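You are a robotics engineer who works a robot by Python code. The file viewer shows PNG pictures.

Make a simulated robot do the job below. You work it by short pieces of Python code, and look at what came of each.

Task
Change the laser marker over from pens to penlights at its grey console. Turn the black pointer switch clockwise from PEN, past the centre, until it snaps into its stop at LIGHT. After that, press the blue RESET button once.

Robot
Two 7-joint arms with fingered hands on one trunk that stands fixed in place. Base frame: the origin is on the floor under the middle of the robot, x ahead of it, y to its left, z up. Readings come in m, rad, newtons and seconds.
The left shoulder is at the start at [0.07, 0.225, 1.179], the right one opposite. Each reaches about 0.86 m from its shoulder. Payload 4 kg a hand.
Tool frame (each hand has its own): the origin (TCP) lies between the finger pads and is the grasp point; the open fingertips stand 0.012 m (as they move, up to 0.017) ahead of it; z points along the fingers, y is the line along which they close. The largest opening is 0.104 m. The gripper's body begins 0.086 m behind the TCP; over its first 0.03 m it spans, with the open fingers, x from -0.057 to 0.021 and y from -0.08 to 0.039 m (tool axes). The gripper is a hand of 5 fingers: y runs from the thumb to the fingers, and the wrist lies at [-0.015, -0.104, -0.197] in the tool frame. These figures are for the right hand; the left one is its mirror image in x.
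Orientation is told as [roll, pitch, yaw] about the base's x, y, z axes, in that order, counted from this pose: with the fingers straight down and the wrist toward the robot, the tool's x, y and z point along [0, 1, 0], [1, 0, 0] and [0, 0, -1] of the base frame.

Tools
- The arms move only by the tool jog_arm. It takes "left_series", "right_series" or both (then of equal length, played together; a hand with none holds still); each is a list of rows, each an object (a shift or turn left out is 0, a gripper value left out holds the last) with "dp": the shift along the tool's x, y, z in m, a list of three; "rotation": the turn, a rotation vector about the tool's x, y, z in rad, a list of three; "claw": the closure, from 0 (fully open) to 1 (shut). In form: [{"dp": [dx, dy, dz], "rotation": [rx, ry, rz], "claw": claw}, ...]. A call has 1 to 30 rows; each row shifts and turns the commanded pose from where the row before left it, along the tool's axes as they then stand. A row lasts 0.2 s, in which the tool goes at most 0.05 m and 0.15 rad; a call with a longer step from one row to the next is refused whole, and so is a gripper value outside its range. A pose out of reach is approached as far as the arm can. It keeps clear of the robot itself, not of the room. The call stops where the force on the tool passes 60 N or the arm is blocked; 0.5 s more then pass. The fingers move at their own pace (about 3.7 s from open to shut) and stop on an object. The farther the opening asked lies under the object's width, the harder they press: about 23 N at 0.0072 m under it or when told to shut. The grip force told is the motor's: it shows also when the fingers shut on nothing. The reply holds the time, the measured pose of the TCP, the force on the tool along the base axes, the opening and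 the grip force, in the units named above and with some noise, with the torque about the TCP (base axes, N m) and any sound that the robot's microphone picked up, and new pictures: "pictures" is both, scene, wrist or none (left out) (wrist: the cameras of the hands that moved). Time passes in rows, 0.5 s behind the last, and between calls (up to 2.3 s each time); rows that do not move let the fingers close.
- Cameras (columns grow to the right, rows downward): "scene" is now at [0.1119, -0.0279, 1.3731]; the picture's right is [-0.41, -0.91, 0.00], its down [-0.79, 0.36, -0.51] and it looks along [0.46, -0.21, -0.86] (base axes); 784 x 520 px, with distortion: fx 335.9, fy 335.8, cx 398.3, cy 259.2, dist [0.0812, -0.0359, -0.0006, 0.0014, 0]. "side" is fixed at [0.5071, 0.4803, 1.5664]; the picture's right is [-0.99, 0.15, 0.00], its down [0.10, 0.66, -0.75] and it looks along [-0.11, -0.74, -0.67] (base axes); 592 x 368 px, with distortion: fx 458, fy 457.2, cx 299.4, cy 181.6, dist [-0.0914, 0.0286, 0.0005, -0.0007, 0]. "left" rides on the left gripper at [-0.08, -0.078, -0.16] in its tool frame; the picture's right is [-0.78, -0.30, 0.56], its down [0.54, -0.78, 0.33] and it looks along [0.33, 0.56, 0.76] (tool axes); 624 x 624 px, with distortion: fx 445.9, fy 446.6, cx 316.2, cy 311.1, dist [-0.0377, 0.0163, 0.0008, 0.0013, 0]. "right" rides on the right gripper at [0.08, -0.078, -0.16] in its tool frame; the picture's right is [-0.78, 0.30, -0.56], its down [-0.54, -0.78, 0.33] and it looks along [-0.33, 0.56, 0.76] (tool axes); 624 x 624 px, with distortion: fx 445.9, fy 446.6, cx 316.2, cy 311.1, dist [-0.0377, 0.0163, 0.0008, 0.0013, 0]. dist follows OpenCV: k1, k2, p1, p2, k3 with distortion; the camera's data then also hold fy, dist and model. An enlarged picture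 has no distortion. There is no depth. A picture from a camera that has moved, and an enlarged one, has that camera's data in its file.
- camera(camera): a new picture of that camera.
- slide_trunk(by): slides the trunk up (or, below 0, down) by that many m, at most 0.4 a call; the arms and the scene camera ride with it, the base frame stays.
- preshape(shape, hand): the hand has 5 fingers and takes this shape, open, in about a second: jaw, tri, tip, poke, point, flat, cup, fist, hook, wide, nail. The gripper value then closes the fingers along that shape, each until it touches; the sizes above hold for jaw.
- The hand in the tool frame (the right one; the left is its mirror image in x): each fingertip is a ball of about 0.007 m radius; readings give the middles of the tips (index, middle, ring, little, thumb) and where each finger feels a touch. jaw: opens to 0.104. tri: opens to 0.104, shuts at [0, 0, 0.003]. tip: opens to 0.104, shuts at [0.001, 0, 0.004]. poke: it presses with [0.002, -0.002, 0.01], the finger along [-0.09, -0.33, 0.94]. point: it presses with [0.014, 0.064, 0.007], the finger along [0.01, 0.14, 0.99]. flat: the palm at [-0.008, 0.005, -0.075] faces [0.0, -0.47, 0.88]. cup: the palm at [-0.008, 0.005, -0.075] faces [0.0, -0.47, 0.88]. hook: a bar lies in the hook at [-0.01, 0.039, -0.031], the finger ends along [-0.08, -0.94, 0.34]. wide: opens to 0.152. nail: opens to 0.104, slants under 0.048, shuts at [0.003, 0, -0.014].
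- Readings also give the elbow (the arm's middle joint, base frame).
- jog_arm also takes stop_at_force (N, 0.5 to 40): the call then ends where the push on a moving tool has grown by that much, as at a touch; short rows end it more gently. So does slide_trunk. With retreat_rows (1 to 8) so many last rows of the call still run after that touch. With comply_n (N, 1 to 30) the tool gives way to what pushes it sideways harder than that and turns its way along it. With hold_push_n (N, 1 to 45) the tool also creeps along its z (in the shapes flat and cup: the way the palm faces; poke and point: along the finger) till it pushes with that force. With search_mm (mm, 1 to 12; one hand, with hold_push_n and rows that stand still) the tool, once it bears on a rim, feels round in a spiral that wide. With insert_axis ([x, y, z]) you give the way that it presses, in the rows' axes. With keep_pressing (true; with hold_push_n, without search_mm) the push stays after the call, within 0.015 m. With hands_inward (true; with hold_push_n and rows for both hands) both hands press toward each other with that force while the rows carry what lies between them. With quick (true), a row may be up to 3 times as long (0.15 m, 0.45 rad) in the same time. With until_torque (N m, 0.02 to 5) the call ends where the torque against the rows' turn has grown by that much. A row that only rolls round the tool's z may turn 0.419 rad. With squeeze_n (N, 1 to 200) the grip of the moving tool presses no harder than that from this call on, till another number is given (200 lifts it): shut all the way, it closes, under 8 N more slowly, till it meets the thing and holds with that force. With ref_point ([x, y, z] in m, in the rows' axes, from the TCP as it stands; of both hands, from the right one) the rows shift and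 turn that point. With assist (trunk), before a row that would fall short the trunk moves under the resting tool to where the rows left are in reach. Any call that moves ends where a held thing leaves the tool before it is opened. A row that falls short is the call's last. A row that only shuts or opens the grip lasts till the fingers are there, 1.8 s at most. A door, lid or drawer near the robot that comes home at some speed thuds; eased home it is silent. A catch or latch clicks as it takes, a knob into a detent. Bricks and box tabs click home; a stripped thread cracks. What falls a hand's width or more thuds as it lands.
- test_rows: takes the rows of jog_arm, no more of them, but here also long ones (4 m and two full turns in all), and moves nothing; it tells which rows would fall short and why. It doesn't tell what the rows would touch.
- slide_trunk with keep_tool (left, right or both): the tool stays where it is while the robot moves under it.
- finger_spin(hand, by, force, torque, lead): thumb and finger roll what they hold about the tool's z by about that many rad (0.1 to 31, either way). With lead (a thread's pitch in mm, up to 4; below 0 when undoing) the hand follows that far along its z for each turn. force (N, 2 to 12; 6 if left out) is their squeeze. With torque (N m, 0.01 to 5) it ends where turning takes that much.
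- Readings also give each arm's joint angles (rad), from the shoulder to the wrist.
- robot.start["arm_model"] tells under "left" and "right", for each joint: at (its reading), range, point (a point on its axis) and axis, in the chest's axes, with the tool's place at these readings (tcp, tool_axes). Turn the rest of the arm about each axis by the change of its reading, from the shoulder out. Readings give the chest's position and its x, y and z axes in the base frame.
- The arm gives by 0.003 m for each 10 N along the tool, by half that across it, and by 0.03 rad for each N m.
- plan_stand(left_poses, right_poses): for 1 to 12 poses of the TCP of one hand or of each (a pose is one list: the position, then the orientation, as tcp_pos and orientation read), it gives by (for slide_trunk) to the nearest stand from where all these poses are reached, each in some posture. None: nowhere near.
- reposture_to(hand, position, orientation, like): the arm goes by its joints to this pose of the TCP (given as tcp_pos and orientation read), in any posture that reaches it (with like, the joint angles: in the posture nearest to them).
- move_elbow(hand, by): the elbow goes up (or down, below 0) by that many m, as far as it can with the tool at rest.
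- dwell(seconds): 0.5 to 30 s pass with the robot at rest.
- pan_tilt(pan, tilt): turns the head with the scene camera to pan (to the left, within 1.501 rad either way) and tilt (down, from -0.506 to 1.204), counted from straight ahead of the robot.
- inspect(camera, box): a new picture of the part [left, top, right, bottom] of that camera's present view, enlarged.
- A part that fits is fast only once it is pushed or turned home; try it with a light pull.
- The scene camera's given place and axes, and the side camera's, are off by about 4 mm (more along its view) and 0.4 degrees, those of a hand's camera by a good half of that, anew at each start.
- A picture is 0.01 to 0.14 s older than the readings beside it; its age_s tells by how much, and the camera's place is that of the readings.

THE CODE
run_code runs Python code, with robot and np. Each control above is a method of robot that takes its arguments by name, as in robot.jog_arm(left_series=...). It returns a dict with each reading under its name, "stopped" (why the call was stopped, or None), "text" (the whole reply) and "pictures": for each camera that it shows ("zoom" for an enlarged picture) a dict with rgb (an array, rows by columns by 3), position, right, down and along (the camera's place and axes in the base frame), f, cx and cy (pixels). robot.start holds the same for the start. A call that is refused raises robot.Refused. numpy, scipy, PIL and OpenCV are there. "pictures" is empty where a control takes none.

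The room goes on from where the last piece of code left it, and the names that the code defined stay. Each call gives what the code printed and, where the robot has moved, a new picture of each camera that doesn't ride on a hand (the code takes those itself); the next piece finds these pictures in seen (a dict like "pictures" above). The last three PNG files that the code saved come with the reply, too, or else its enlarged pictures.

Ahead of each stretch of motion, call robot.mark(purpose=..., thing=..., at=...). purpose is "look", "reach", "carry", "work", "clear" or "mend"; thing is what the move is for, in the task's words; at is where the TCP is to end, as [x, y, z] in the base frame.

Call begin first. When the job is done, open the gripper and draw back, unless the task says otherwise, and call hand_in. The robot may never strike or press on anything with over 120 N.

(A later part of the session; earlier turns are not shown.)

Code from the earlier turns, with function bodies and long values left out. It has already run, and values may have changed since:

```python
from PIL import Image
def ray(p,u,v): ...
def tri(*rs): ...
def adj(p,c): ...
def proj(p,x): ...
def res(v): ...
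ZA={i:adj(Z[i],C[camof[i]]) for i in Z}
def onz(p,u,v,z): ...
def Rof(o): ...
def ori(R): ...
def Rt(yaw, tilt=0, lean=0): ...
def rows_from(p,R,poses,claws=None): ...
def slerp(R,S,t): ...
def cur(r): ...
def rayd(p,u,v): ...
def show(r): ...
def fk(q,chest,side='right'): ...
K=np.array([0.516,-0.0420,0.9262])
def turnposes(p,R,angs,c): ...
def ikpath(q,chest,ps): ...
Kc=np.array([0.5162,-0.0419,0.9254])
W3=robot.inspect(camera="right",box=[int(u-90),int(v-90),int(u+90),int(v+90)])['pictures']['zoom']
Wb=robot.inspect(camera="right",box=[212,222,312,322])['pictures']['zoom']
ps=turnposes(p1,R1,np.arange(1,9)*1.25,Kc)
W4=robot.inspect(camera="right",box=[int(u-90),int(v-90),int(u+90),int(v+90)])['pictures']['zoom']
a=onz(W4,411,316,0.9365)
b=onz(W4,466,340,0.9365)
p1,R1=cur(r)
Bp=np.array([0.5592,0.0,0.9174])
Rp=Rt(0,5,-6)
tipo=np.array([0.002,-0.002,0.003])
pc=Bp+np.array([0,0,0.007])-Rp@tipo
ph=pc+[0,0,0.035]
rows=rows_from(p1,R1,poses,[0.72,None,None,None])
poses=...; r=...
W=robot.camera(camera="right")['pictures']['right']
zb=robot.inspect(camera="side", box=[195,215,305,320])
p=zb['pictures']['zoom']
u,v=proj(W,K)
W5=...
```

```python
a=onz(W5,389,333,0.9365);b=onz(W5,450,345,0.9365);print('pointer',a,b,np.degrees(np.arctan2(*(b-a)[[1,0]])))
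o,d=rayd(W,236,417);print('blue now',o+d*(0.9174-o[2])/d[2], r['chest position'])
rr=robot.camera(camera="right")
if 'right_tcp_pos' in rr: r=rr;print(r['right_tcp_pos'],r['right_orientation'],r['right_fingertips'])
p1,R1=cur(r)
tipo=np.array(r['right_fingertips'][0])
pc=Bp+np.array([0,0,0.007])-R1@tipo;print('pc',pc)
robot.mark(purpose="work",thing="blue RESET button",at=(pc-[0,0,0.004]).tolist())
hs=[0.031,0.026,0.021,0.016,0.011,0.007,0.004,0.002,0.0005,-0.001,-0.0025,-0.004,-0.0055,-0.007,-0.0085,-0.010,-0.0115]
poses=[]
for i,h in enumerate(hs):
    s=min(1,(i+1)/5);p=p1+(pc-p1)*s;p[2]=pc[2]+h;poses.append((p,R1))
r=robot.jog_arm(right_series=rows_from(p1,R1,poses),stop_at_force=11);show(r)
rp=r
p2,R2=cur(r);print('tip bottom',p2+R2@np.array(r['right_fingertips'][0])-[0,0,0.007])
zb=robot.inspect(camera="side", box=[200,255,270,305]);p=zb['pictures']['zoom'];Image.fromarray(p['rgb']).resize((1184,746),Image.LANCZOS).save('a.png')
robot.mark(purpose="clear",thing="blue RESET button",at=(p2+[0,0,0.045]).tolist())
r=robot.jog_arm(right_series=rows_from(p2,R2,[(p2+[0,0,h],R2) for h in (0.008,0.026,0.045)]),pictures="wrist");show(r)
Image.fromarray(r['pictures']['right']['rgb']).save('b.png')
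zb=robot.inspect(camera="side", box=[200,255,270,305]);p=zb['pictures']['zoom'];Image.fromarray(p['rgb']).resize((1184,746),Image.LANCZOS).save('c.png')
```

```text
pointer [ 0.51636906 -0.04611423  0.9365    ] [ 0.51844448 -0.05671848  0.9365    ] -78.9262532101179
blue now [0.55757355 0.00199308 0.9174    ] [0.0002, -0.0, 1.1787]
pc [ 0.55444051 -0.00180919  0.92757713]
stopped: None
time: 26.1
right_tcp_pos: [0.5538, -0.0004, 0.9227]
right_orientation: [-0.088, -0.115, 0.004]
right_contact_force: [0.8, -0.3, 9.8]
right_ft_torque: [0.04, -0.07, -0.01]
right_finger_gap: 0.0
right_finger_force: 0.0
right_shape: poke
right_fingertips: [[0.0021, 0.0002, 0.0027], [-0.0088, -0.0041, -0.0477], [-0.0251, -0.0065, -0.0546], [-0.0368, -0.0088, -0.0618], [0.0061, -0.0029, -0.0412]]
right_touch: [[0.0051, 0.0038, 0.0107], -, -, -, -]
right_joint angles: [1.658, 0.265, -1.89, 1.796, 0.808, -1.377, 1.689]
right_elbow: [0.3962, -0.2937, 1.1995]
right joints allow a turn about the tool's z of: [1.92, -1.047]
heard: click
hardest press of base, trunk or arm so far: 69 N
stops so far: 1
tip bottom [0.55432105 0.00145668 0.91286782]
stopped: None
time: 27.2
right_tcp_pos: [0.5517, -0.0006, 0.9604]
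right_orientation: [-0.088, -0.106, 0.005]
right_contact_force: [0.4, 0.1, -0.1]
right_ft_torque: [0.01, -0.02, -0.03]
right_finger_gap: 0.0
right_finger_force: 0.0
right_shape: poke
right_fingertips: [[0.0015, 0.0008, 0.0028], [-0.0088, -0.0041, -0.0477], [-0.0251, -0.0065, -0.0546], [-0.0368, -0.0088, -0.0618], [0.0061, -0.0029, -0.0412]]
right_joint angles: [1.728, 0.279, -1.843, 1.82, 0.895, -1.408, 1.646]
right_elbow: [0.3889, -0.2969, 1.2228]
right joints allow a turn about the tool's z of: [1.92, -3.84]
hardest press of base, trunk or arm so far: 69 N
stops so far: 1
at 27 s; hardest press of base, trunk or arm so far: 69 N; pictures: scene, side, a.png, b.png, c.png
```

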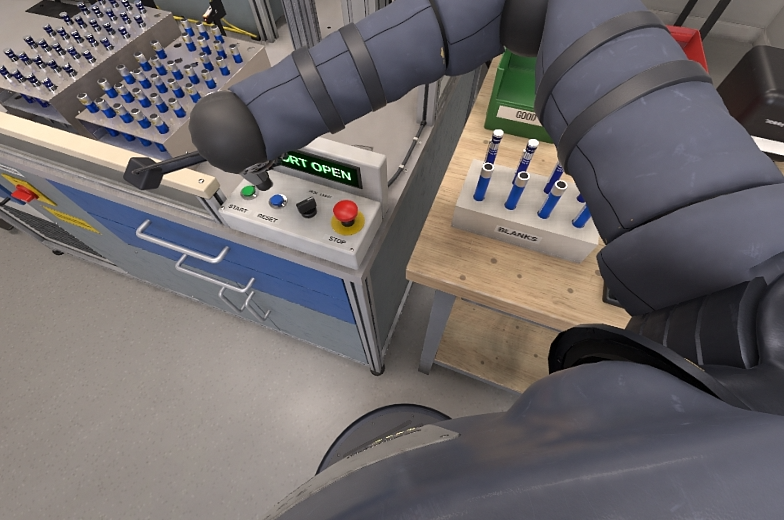

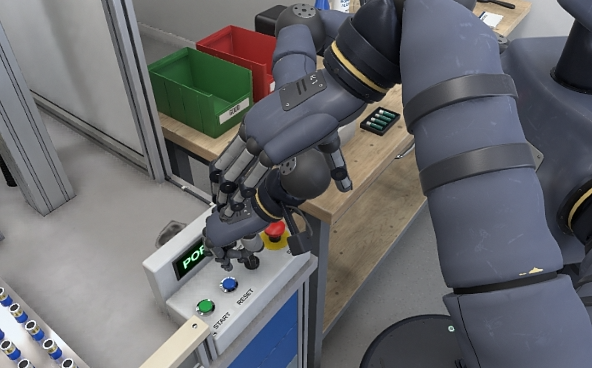

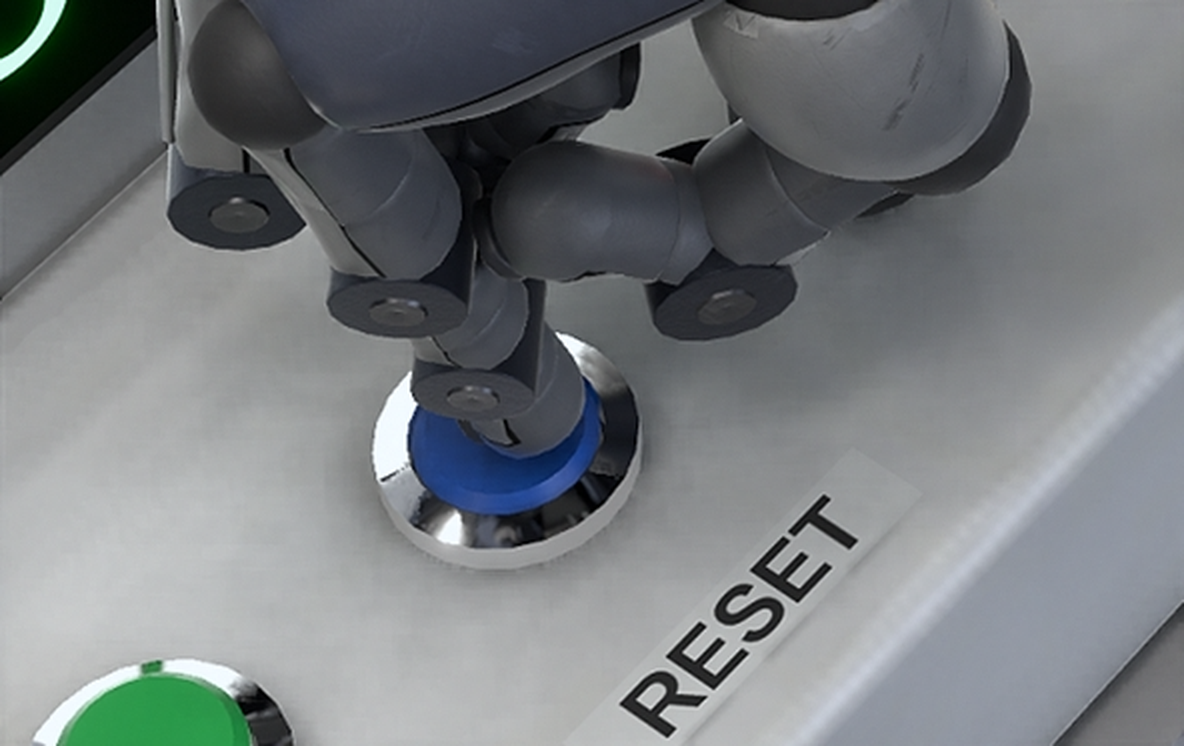

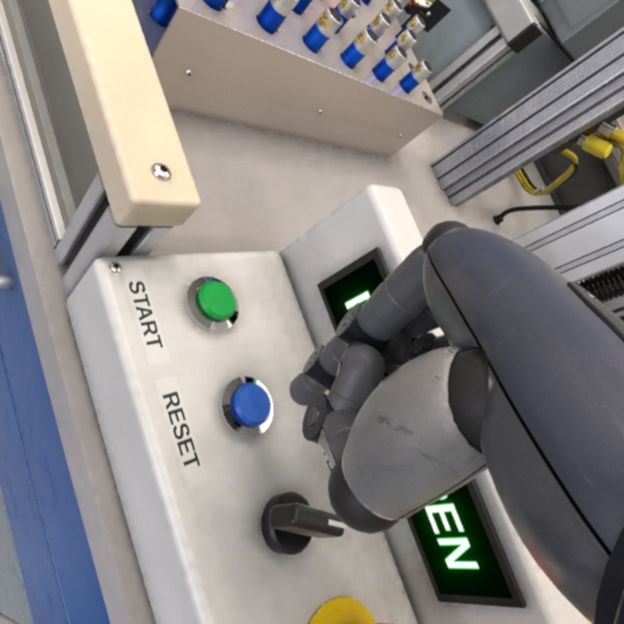

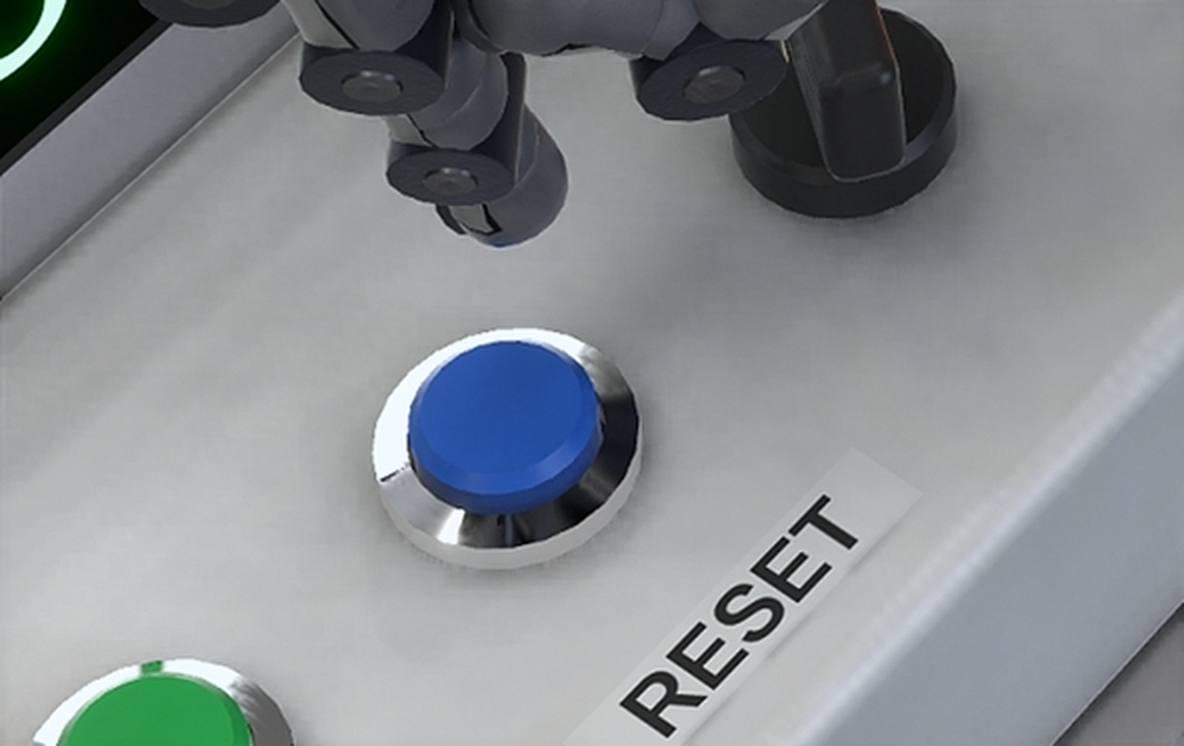

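```python
p1,R1=cur(r)
pe=np.array([0.475,-0.13,1.12])
robot.mark(purpose="clear",thing="grey console",at=pe.tolist())
ctrl=p1+[-0.015,0,0.09];N=9;poses=[]
for i in range(1,N+1):
    t=i/N;s=t*t*(3-2*t);poses.append(((1-s)**2*p1+2*s*(1-s)*ctrl+s*s*pe,R1))
rows=rows_from(p1,R1,poses)
t=robot.test_rows(right_series=rows)['text'];print(t)
el=[o[1] for o in ikpath(r['right_joint angles'],r['chest position'],poses)];print(np.round(el,3))
if t.startswith('every row') and min(e[2] for e in el)>1.18:
    r=robot.jog_arm(right_series=rows);show(r)
    r=robot.preshape(shape="jaw",hand="right");show(r)
za=robot.inspect(camera="scene", box=[220,150,390,270]);Image.fromarray(za['pictures']['zoom']['rgb']).save('a.png')
zb=robot.inspect(camera="side", box=[215,235,285,300]);Image.fromarray(zb['pictures']['zoom']['rgb']).resize((1184,746),Image.LANCZOS).save('b.png')
zc=robot.inspect(camera="scene",box=[430,100,660,270]);Image.fromarray(zc['pictures']['zoom']['rgb']).save('c.png')
```

```text
every row is in reach
right fingertips at the last pose, as now bent (base frame): [[0.479, -0.129, 1.118], [0.469, -0.135, 1.168], [0.465, -0.151, 1.177], [0.462, -0.162, 1.185], [0.47, -0.121, 1.161]]
[[ 0.389 -0.298  1.227]
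 [ 0.386 -0.302  1.237]
 [ 0.381 -0.311  1.25 ]
 [ 0.373 -0.327  1.264]
 [ 0.36  -0.35   1.278]
 [ 0.342 -0.378  1.288]
 [ 0.322 -0.405  1.294]
 [ 0.305 -0.426  1.296]
 [ 0.297 -0.434  1.296]]
stopped: None
time: 29.4
right_tcp_pos: [0.4786, -0.132, 1.1199]
right_orientation: [-0.088, -0.109, 0.006]
right_contact_force: [-0.1, 0.2, 1.0]
right_ft_torque: [-0.02, 0.05, -0.02]
right_finger_gap: 0.0
right_finger_force: 0.0
right_shape: poke
right_fingertips: [[0.0015, 0.0008, 0.0028], [-0.0088, -0.0041, -0.0477], [-0.0251, -0.0065, -0.0546], [-0.0368, -0.0088, -0.0618], [0.0061, -0.0029, -0.0412]]
right_joint angles: [2.046, 0.75, -1.627, 2.206, 1.25, -1.562, 1.417]
right_elbow: [0.2945, -0.434, 1.2942]
right joints allow a turn about the tool's z of: [2.269, -4.014]
hardest press of base, trunk or arm so far: 69 N
stops so far: 1
stopped: None
time: 30.3
right_tcp_pos: [0.4776, -0.1306, 1.1201]
right_orientation: [-0.09, -0.105, 0.005]
right_contact_force: [0.1, 0.7, -0.5]
right_ft_torque: [-0.05, -0.01, -0.03]
right_finger_gap: 0.0928
right_finger_force: 0.1
right_shape: jaw
right_fingertips: [[0.0048, 0.0572, 0.0034], [-0.0112, 0.0514, 0.0045], [-0.0273, 0.051, 0.0019], [-0.0436, 0.0485, -0.015], [0.0001, -0.0571, 0.0027]]
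right_joint angles: [2.044, 0.75, -1.628, 2.206, 1.251, -1.562, 1.417]
right_elbow: [0.2982, -0.4365, 1.2937]
hardest press of base, trunk or arm so far: 69 N
stops so far: 1
at 30 s; hardest press of base, trunk or arm so far: 69 N; pictures: scene, side, a.png, b.png, c.png
```

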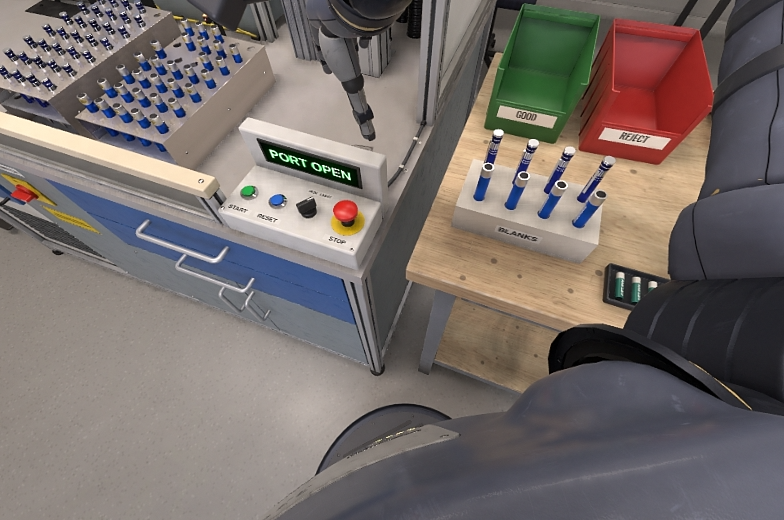

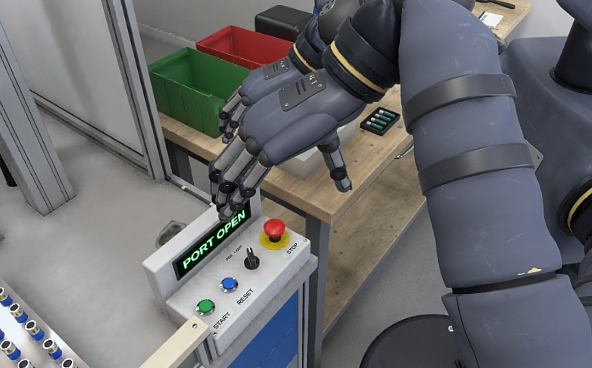

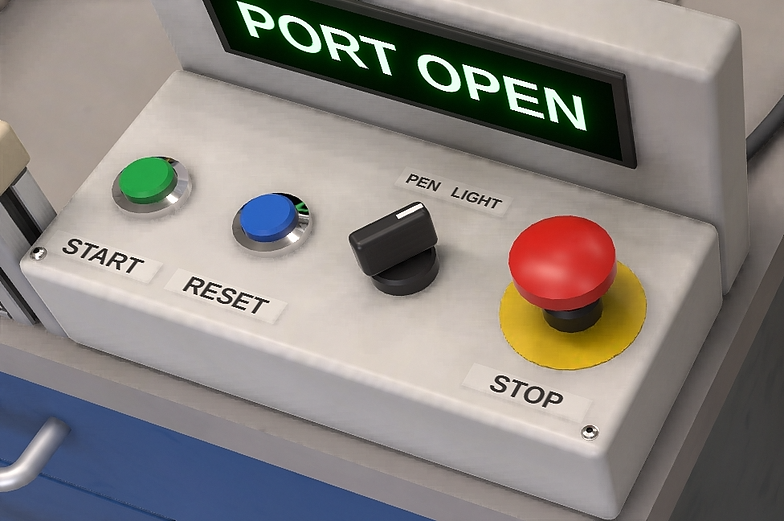

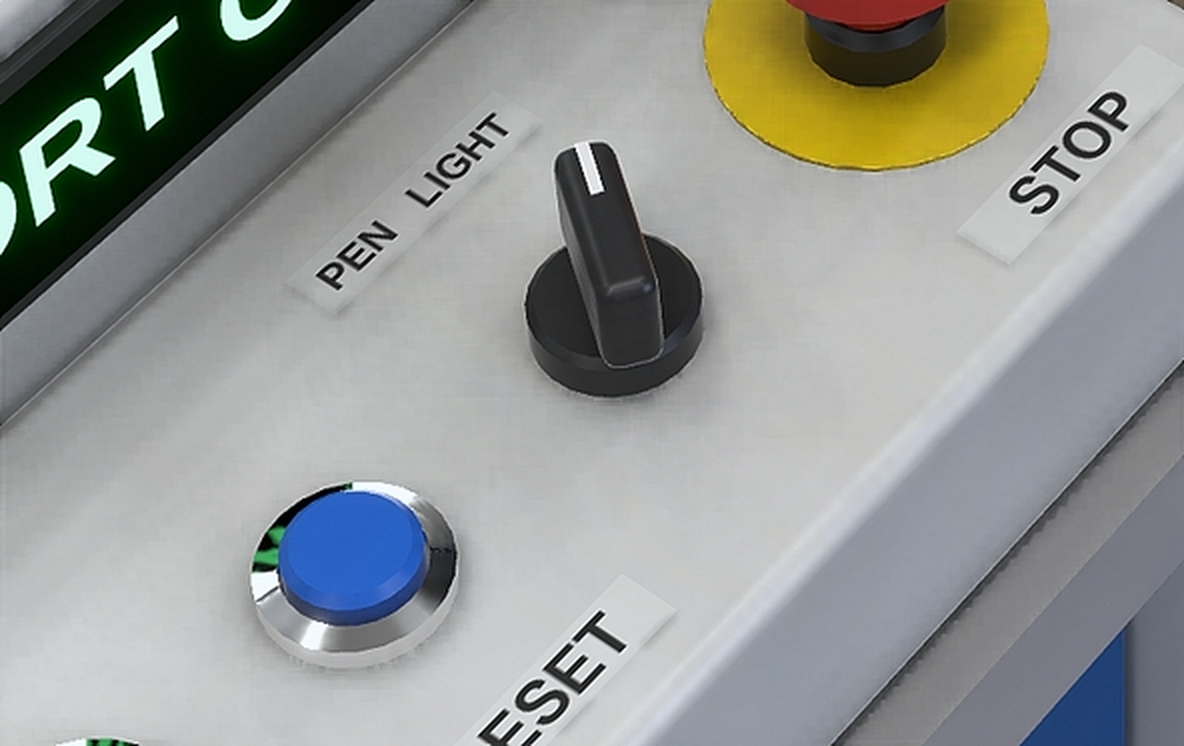

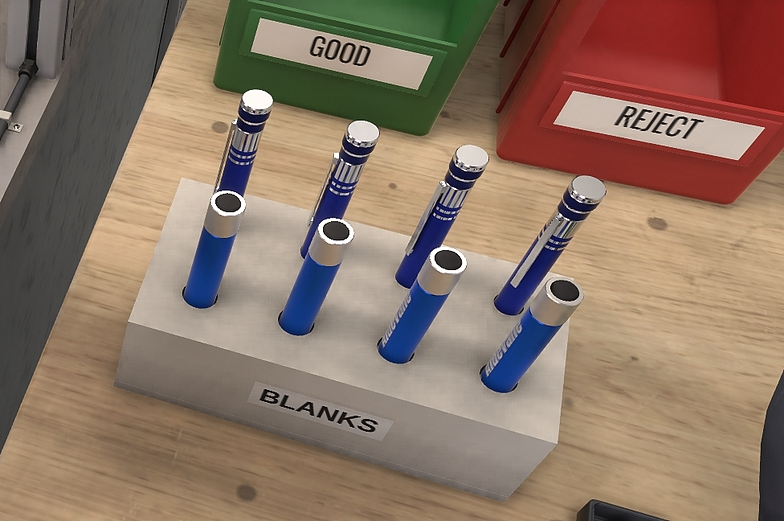

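Request:
hand_in()

```text
Handed in.
```

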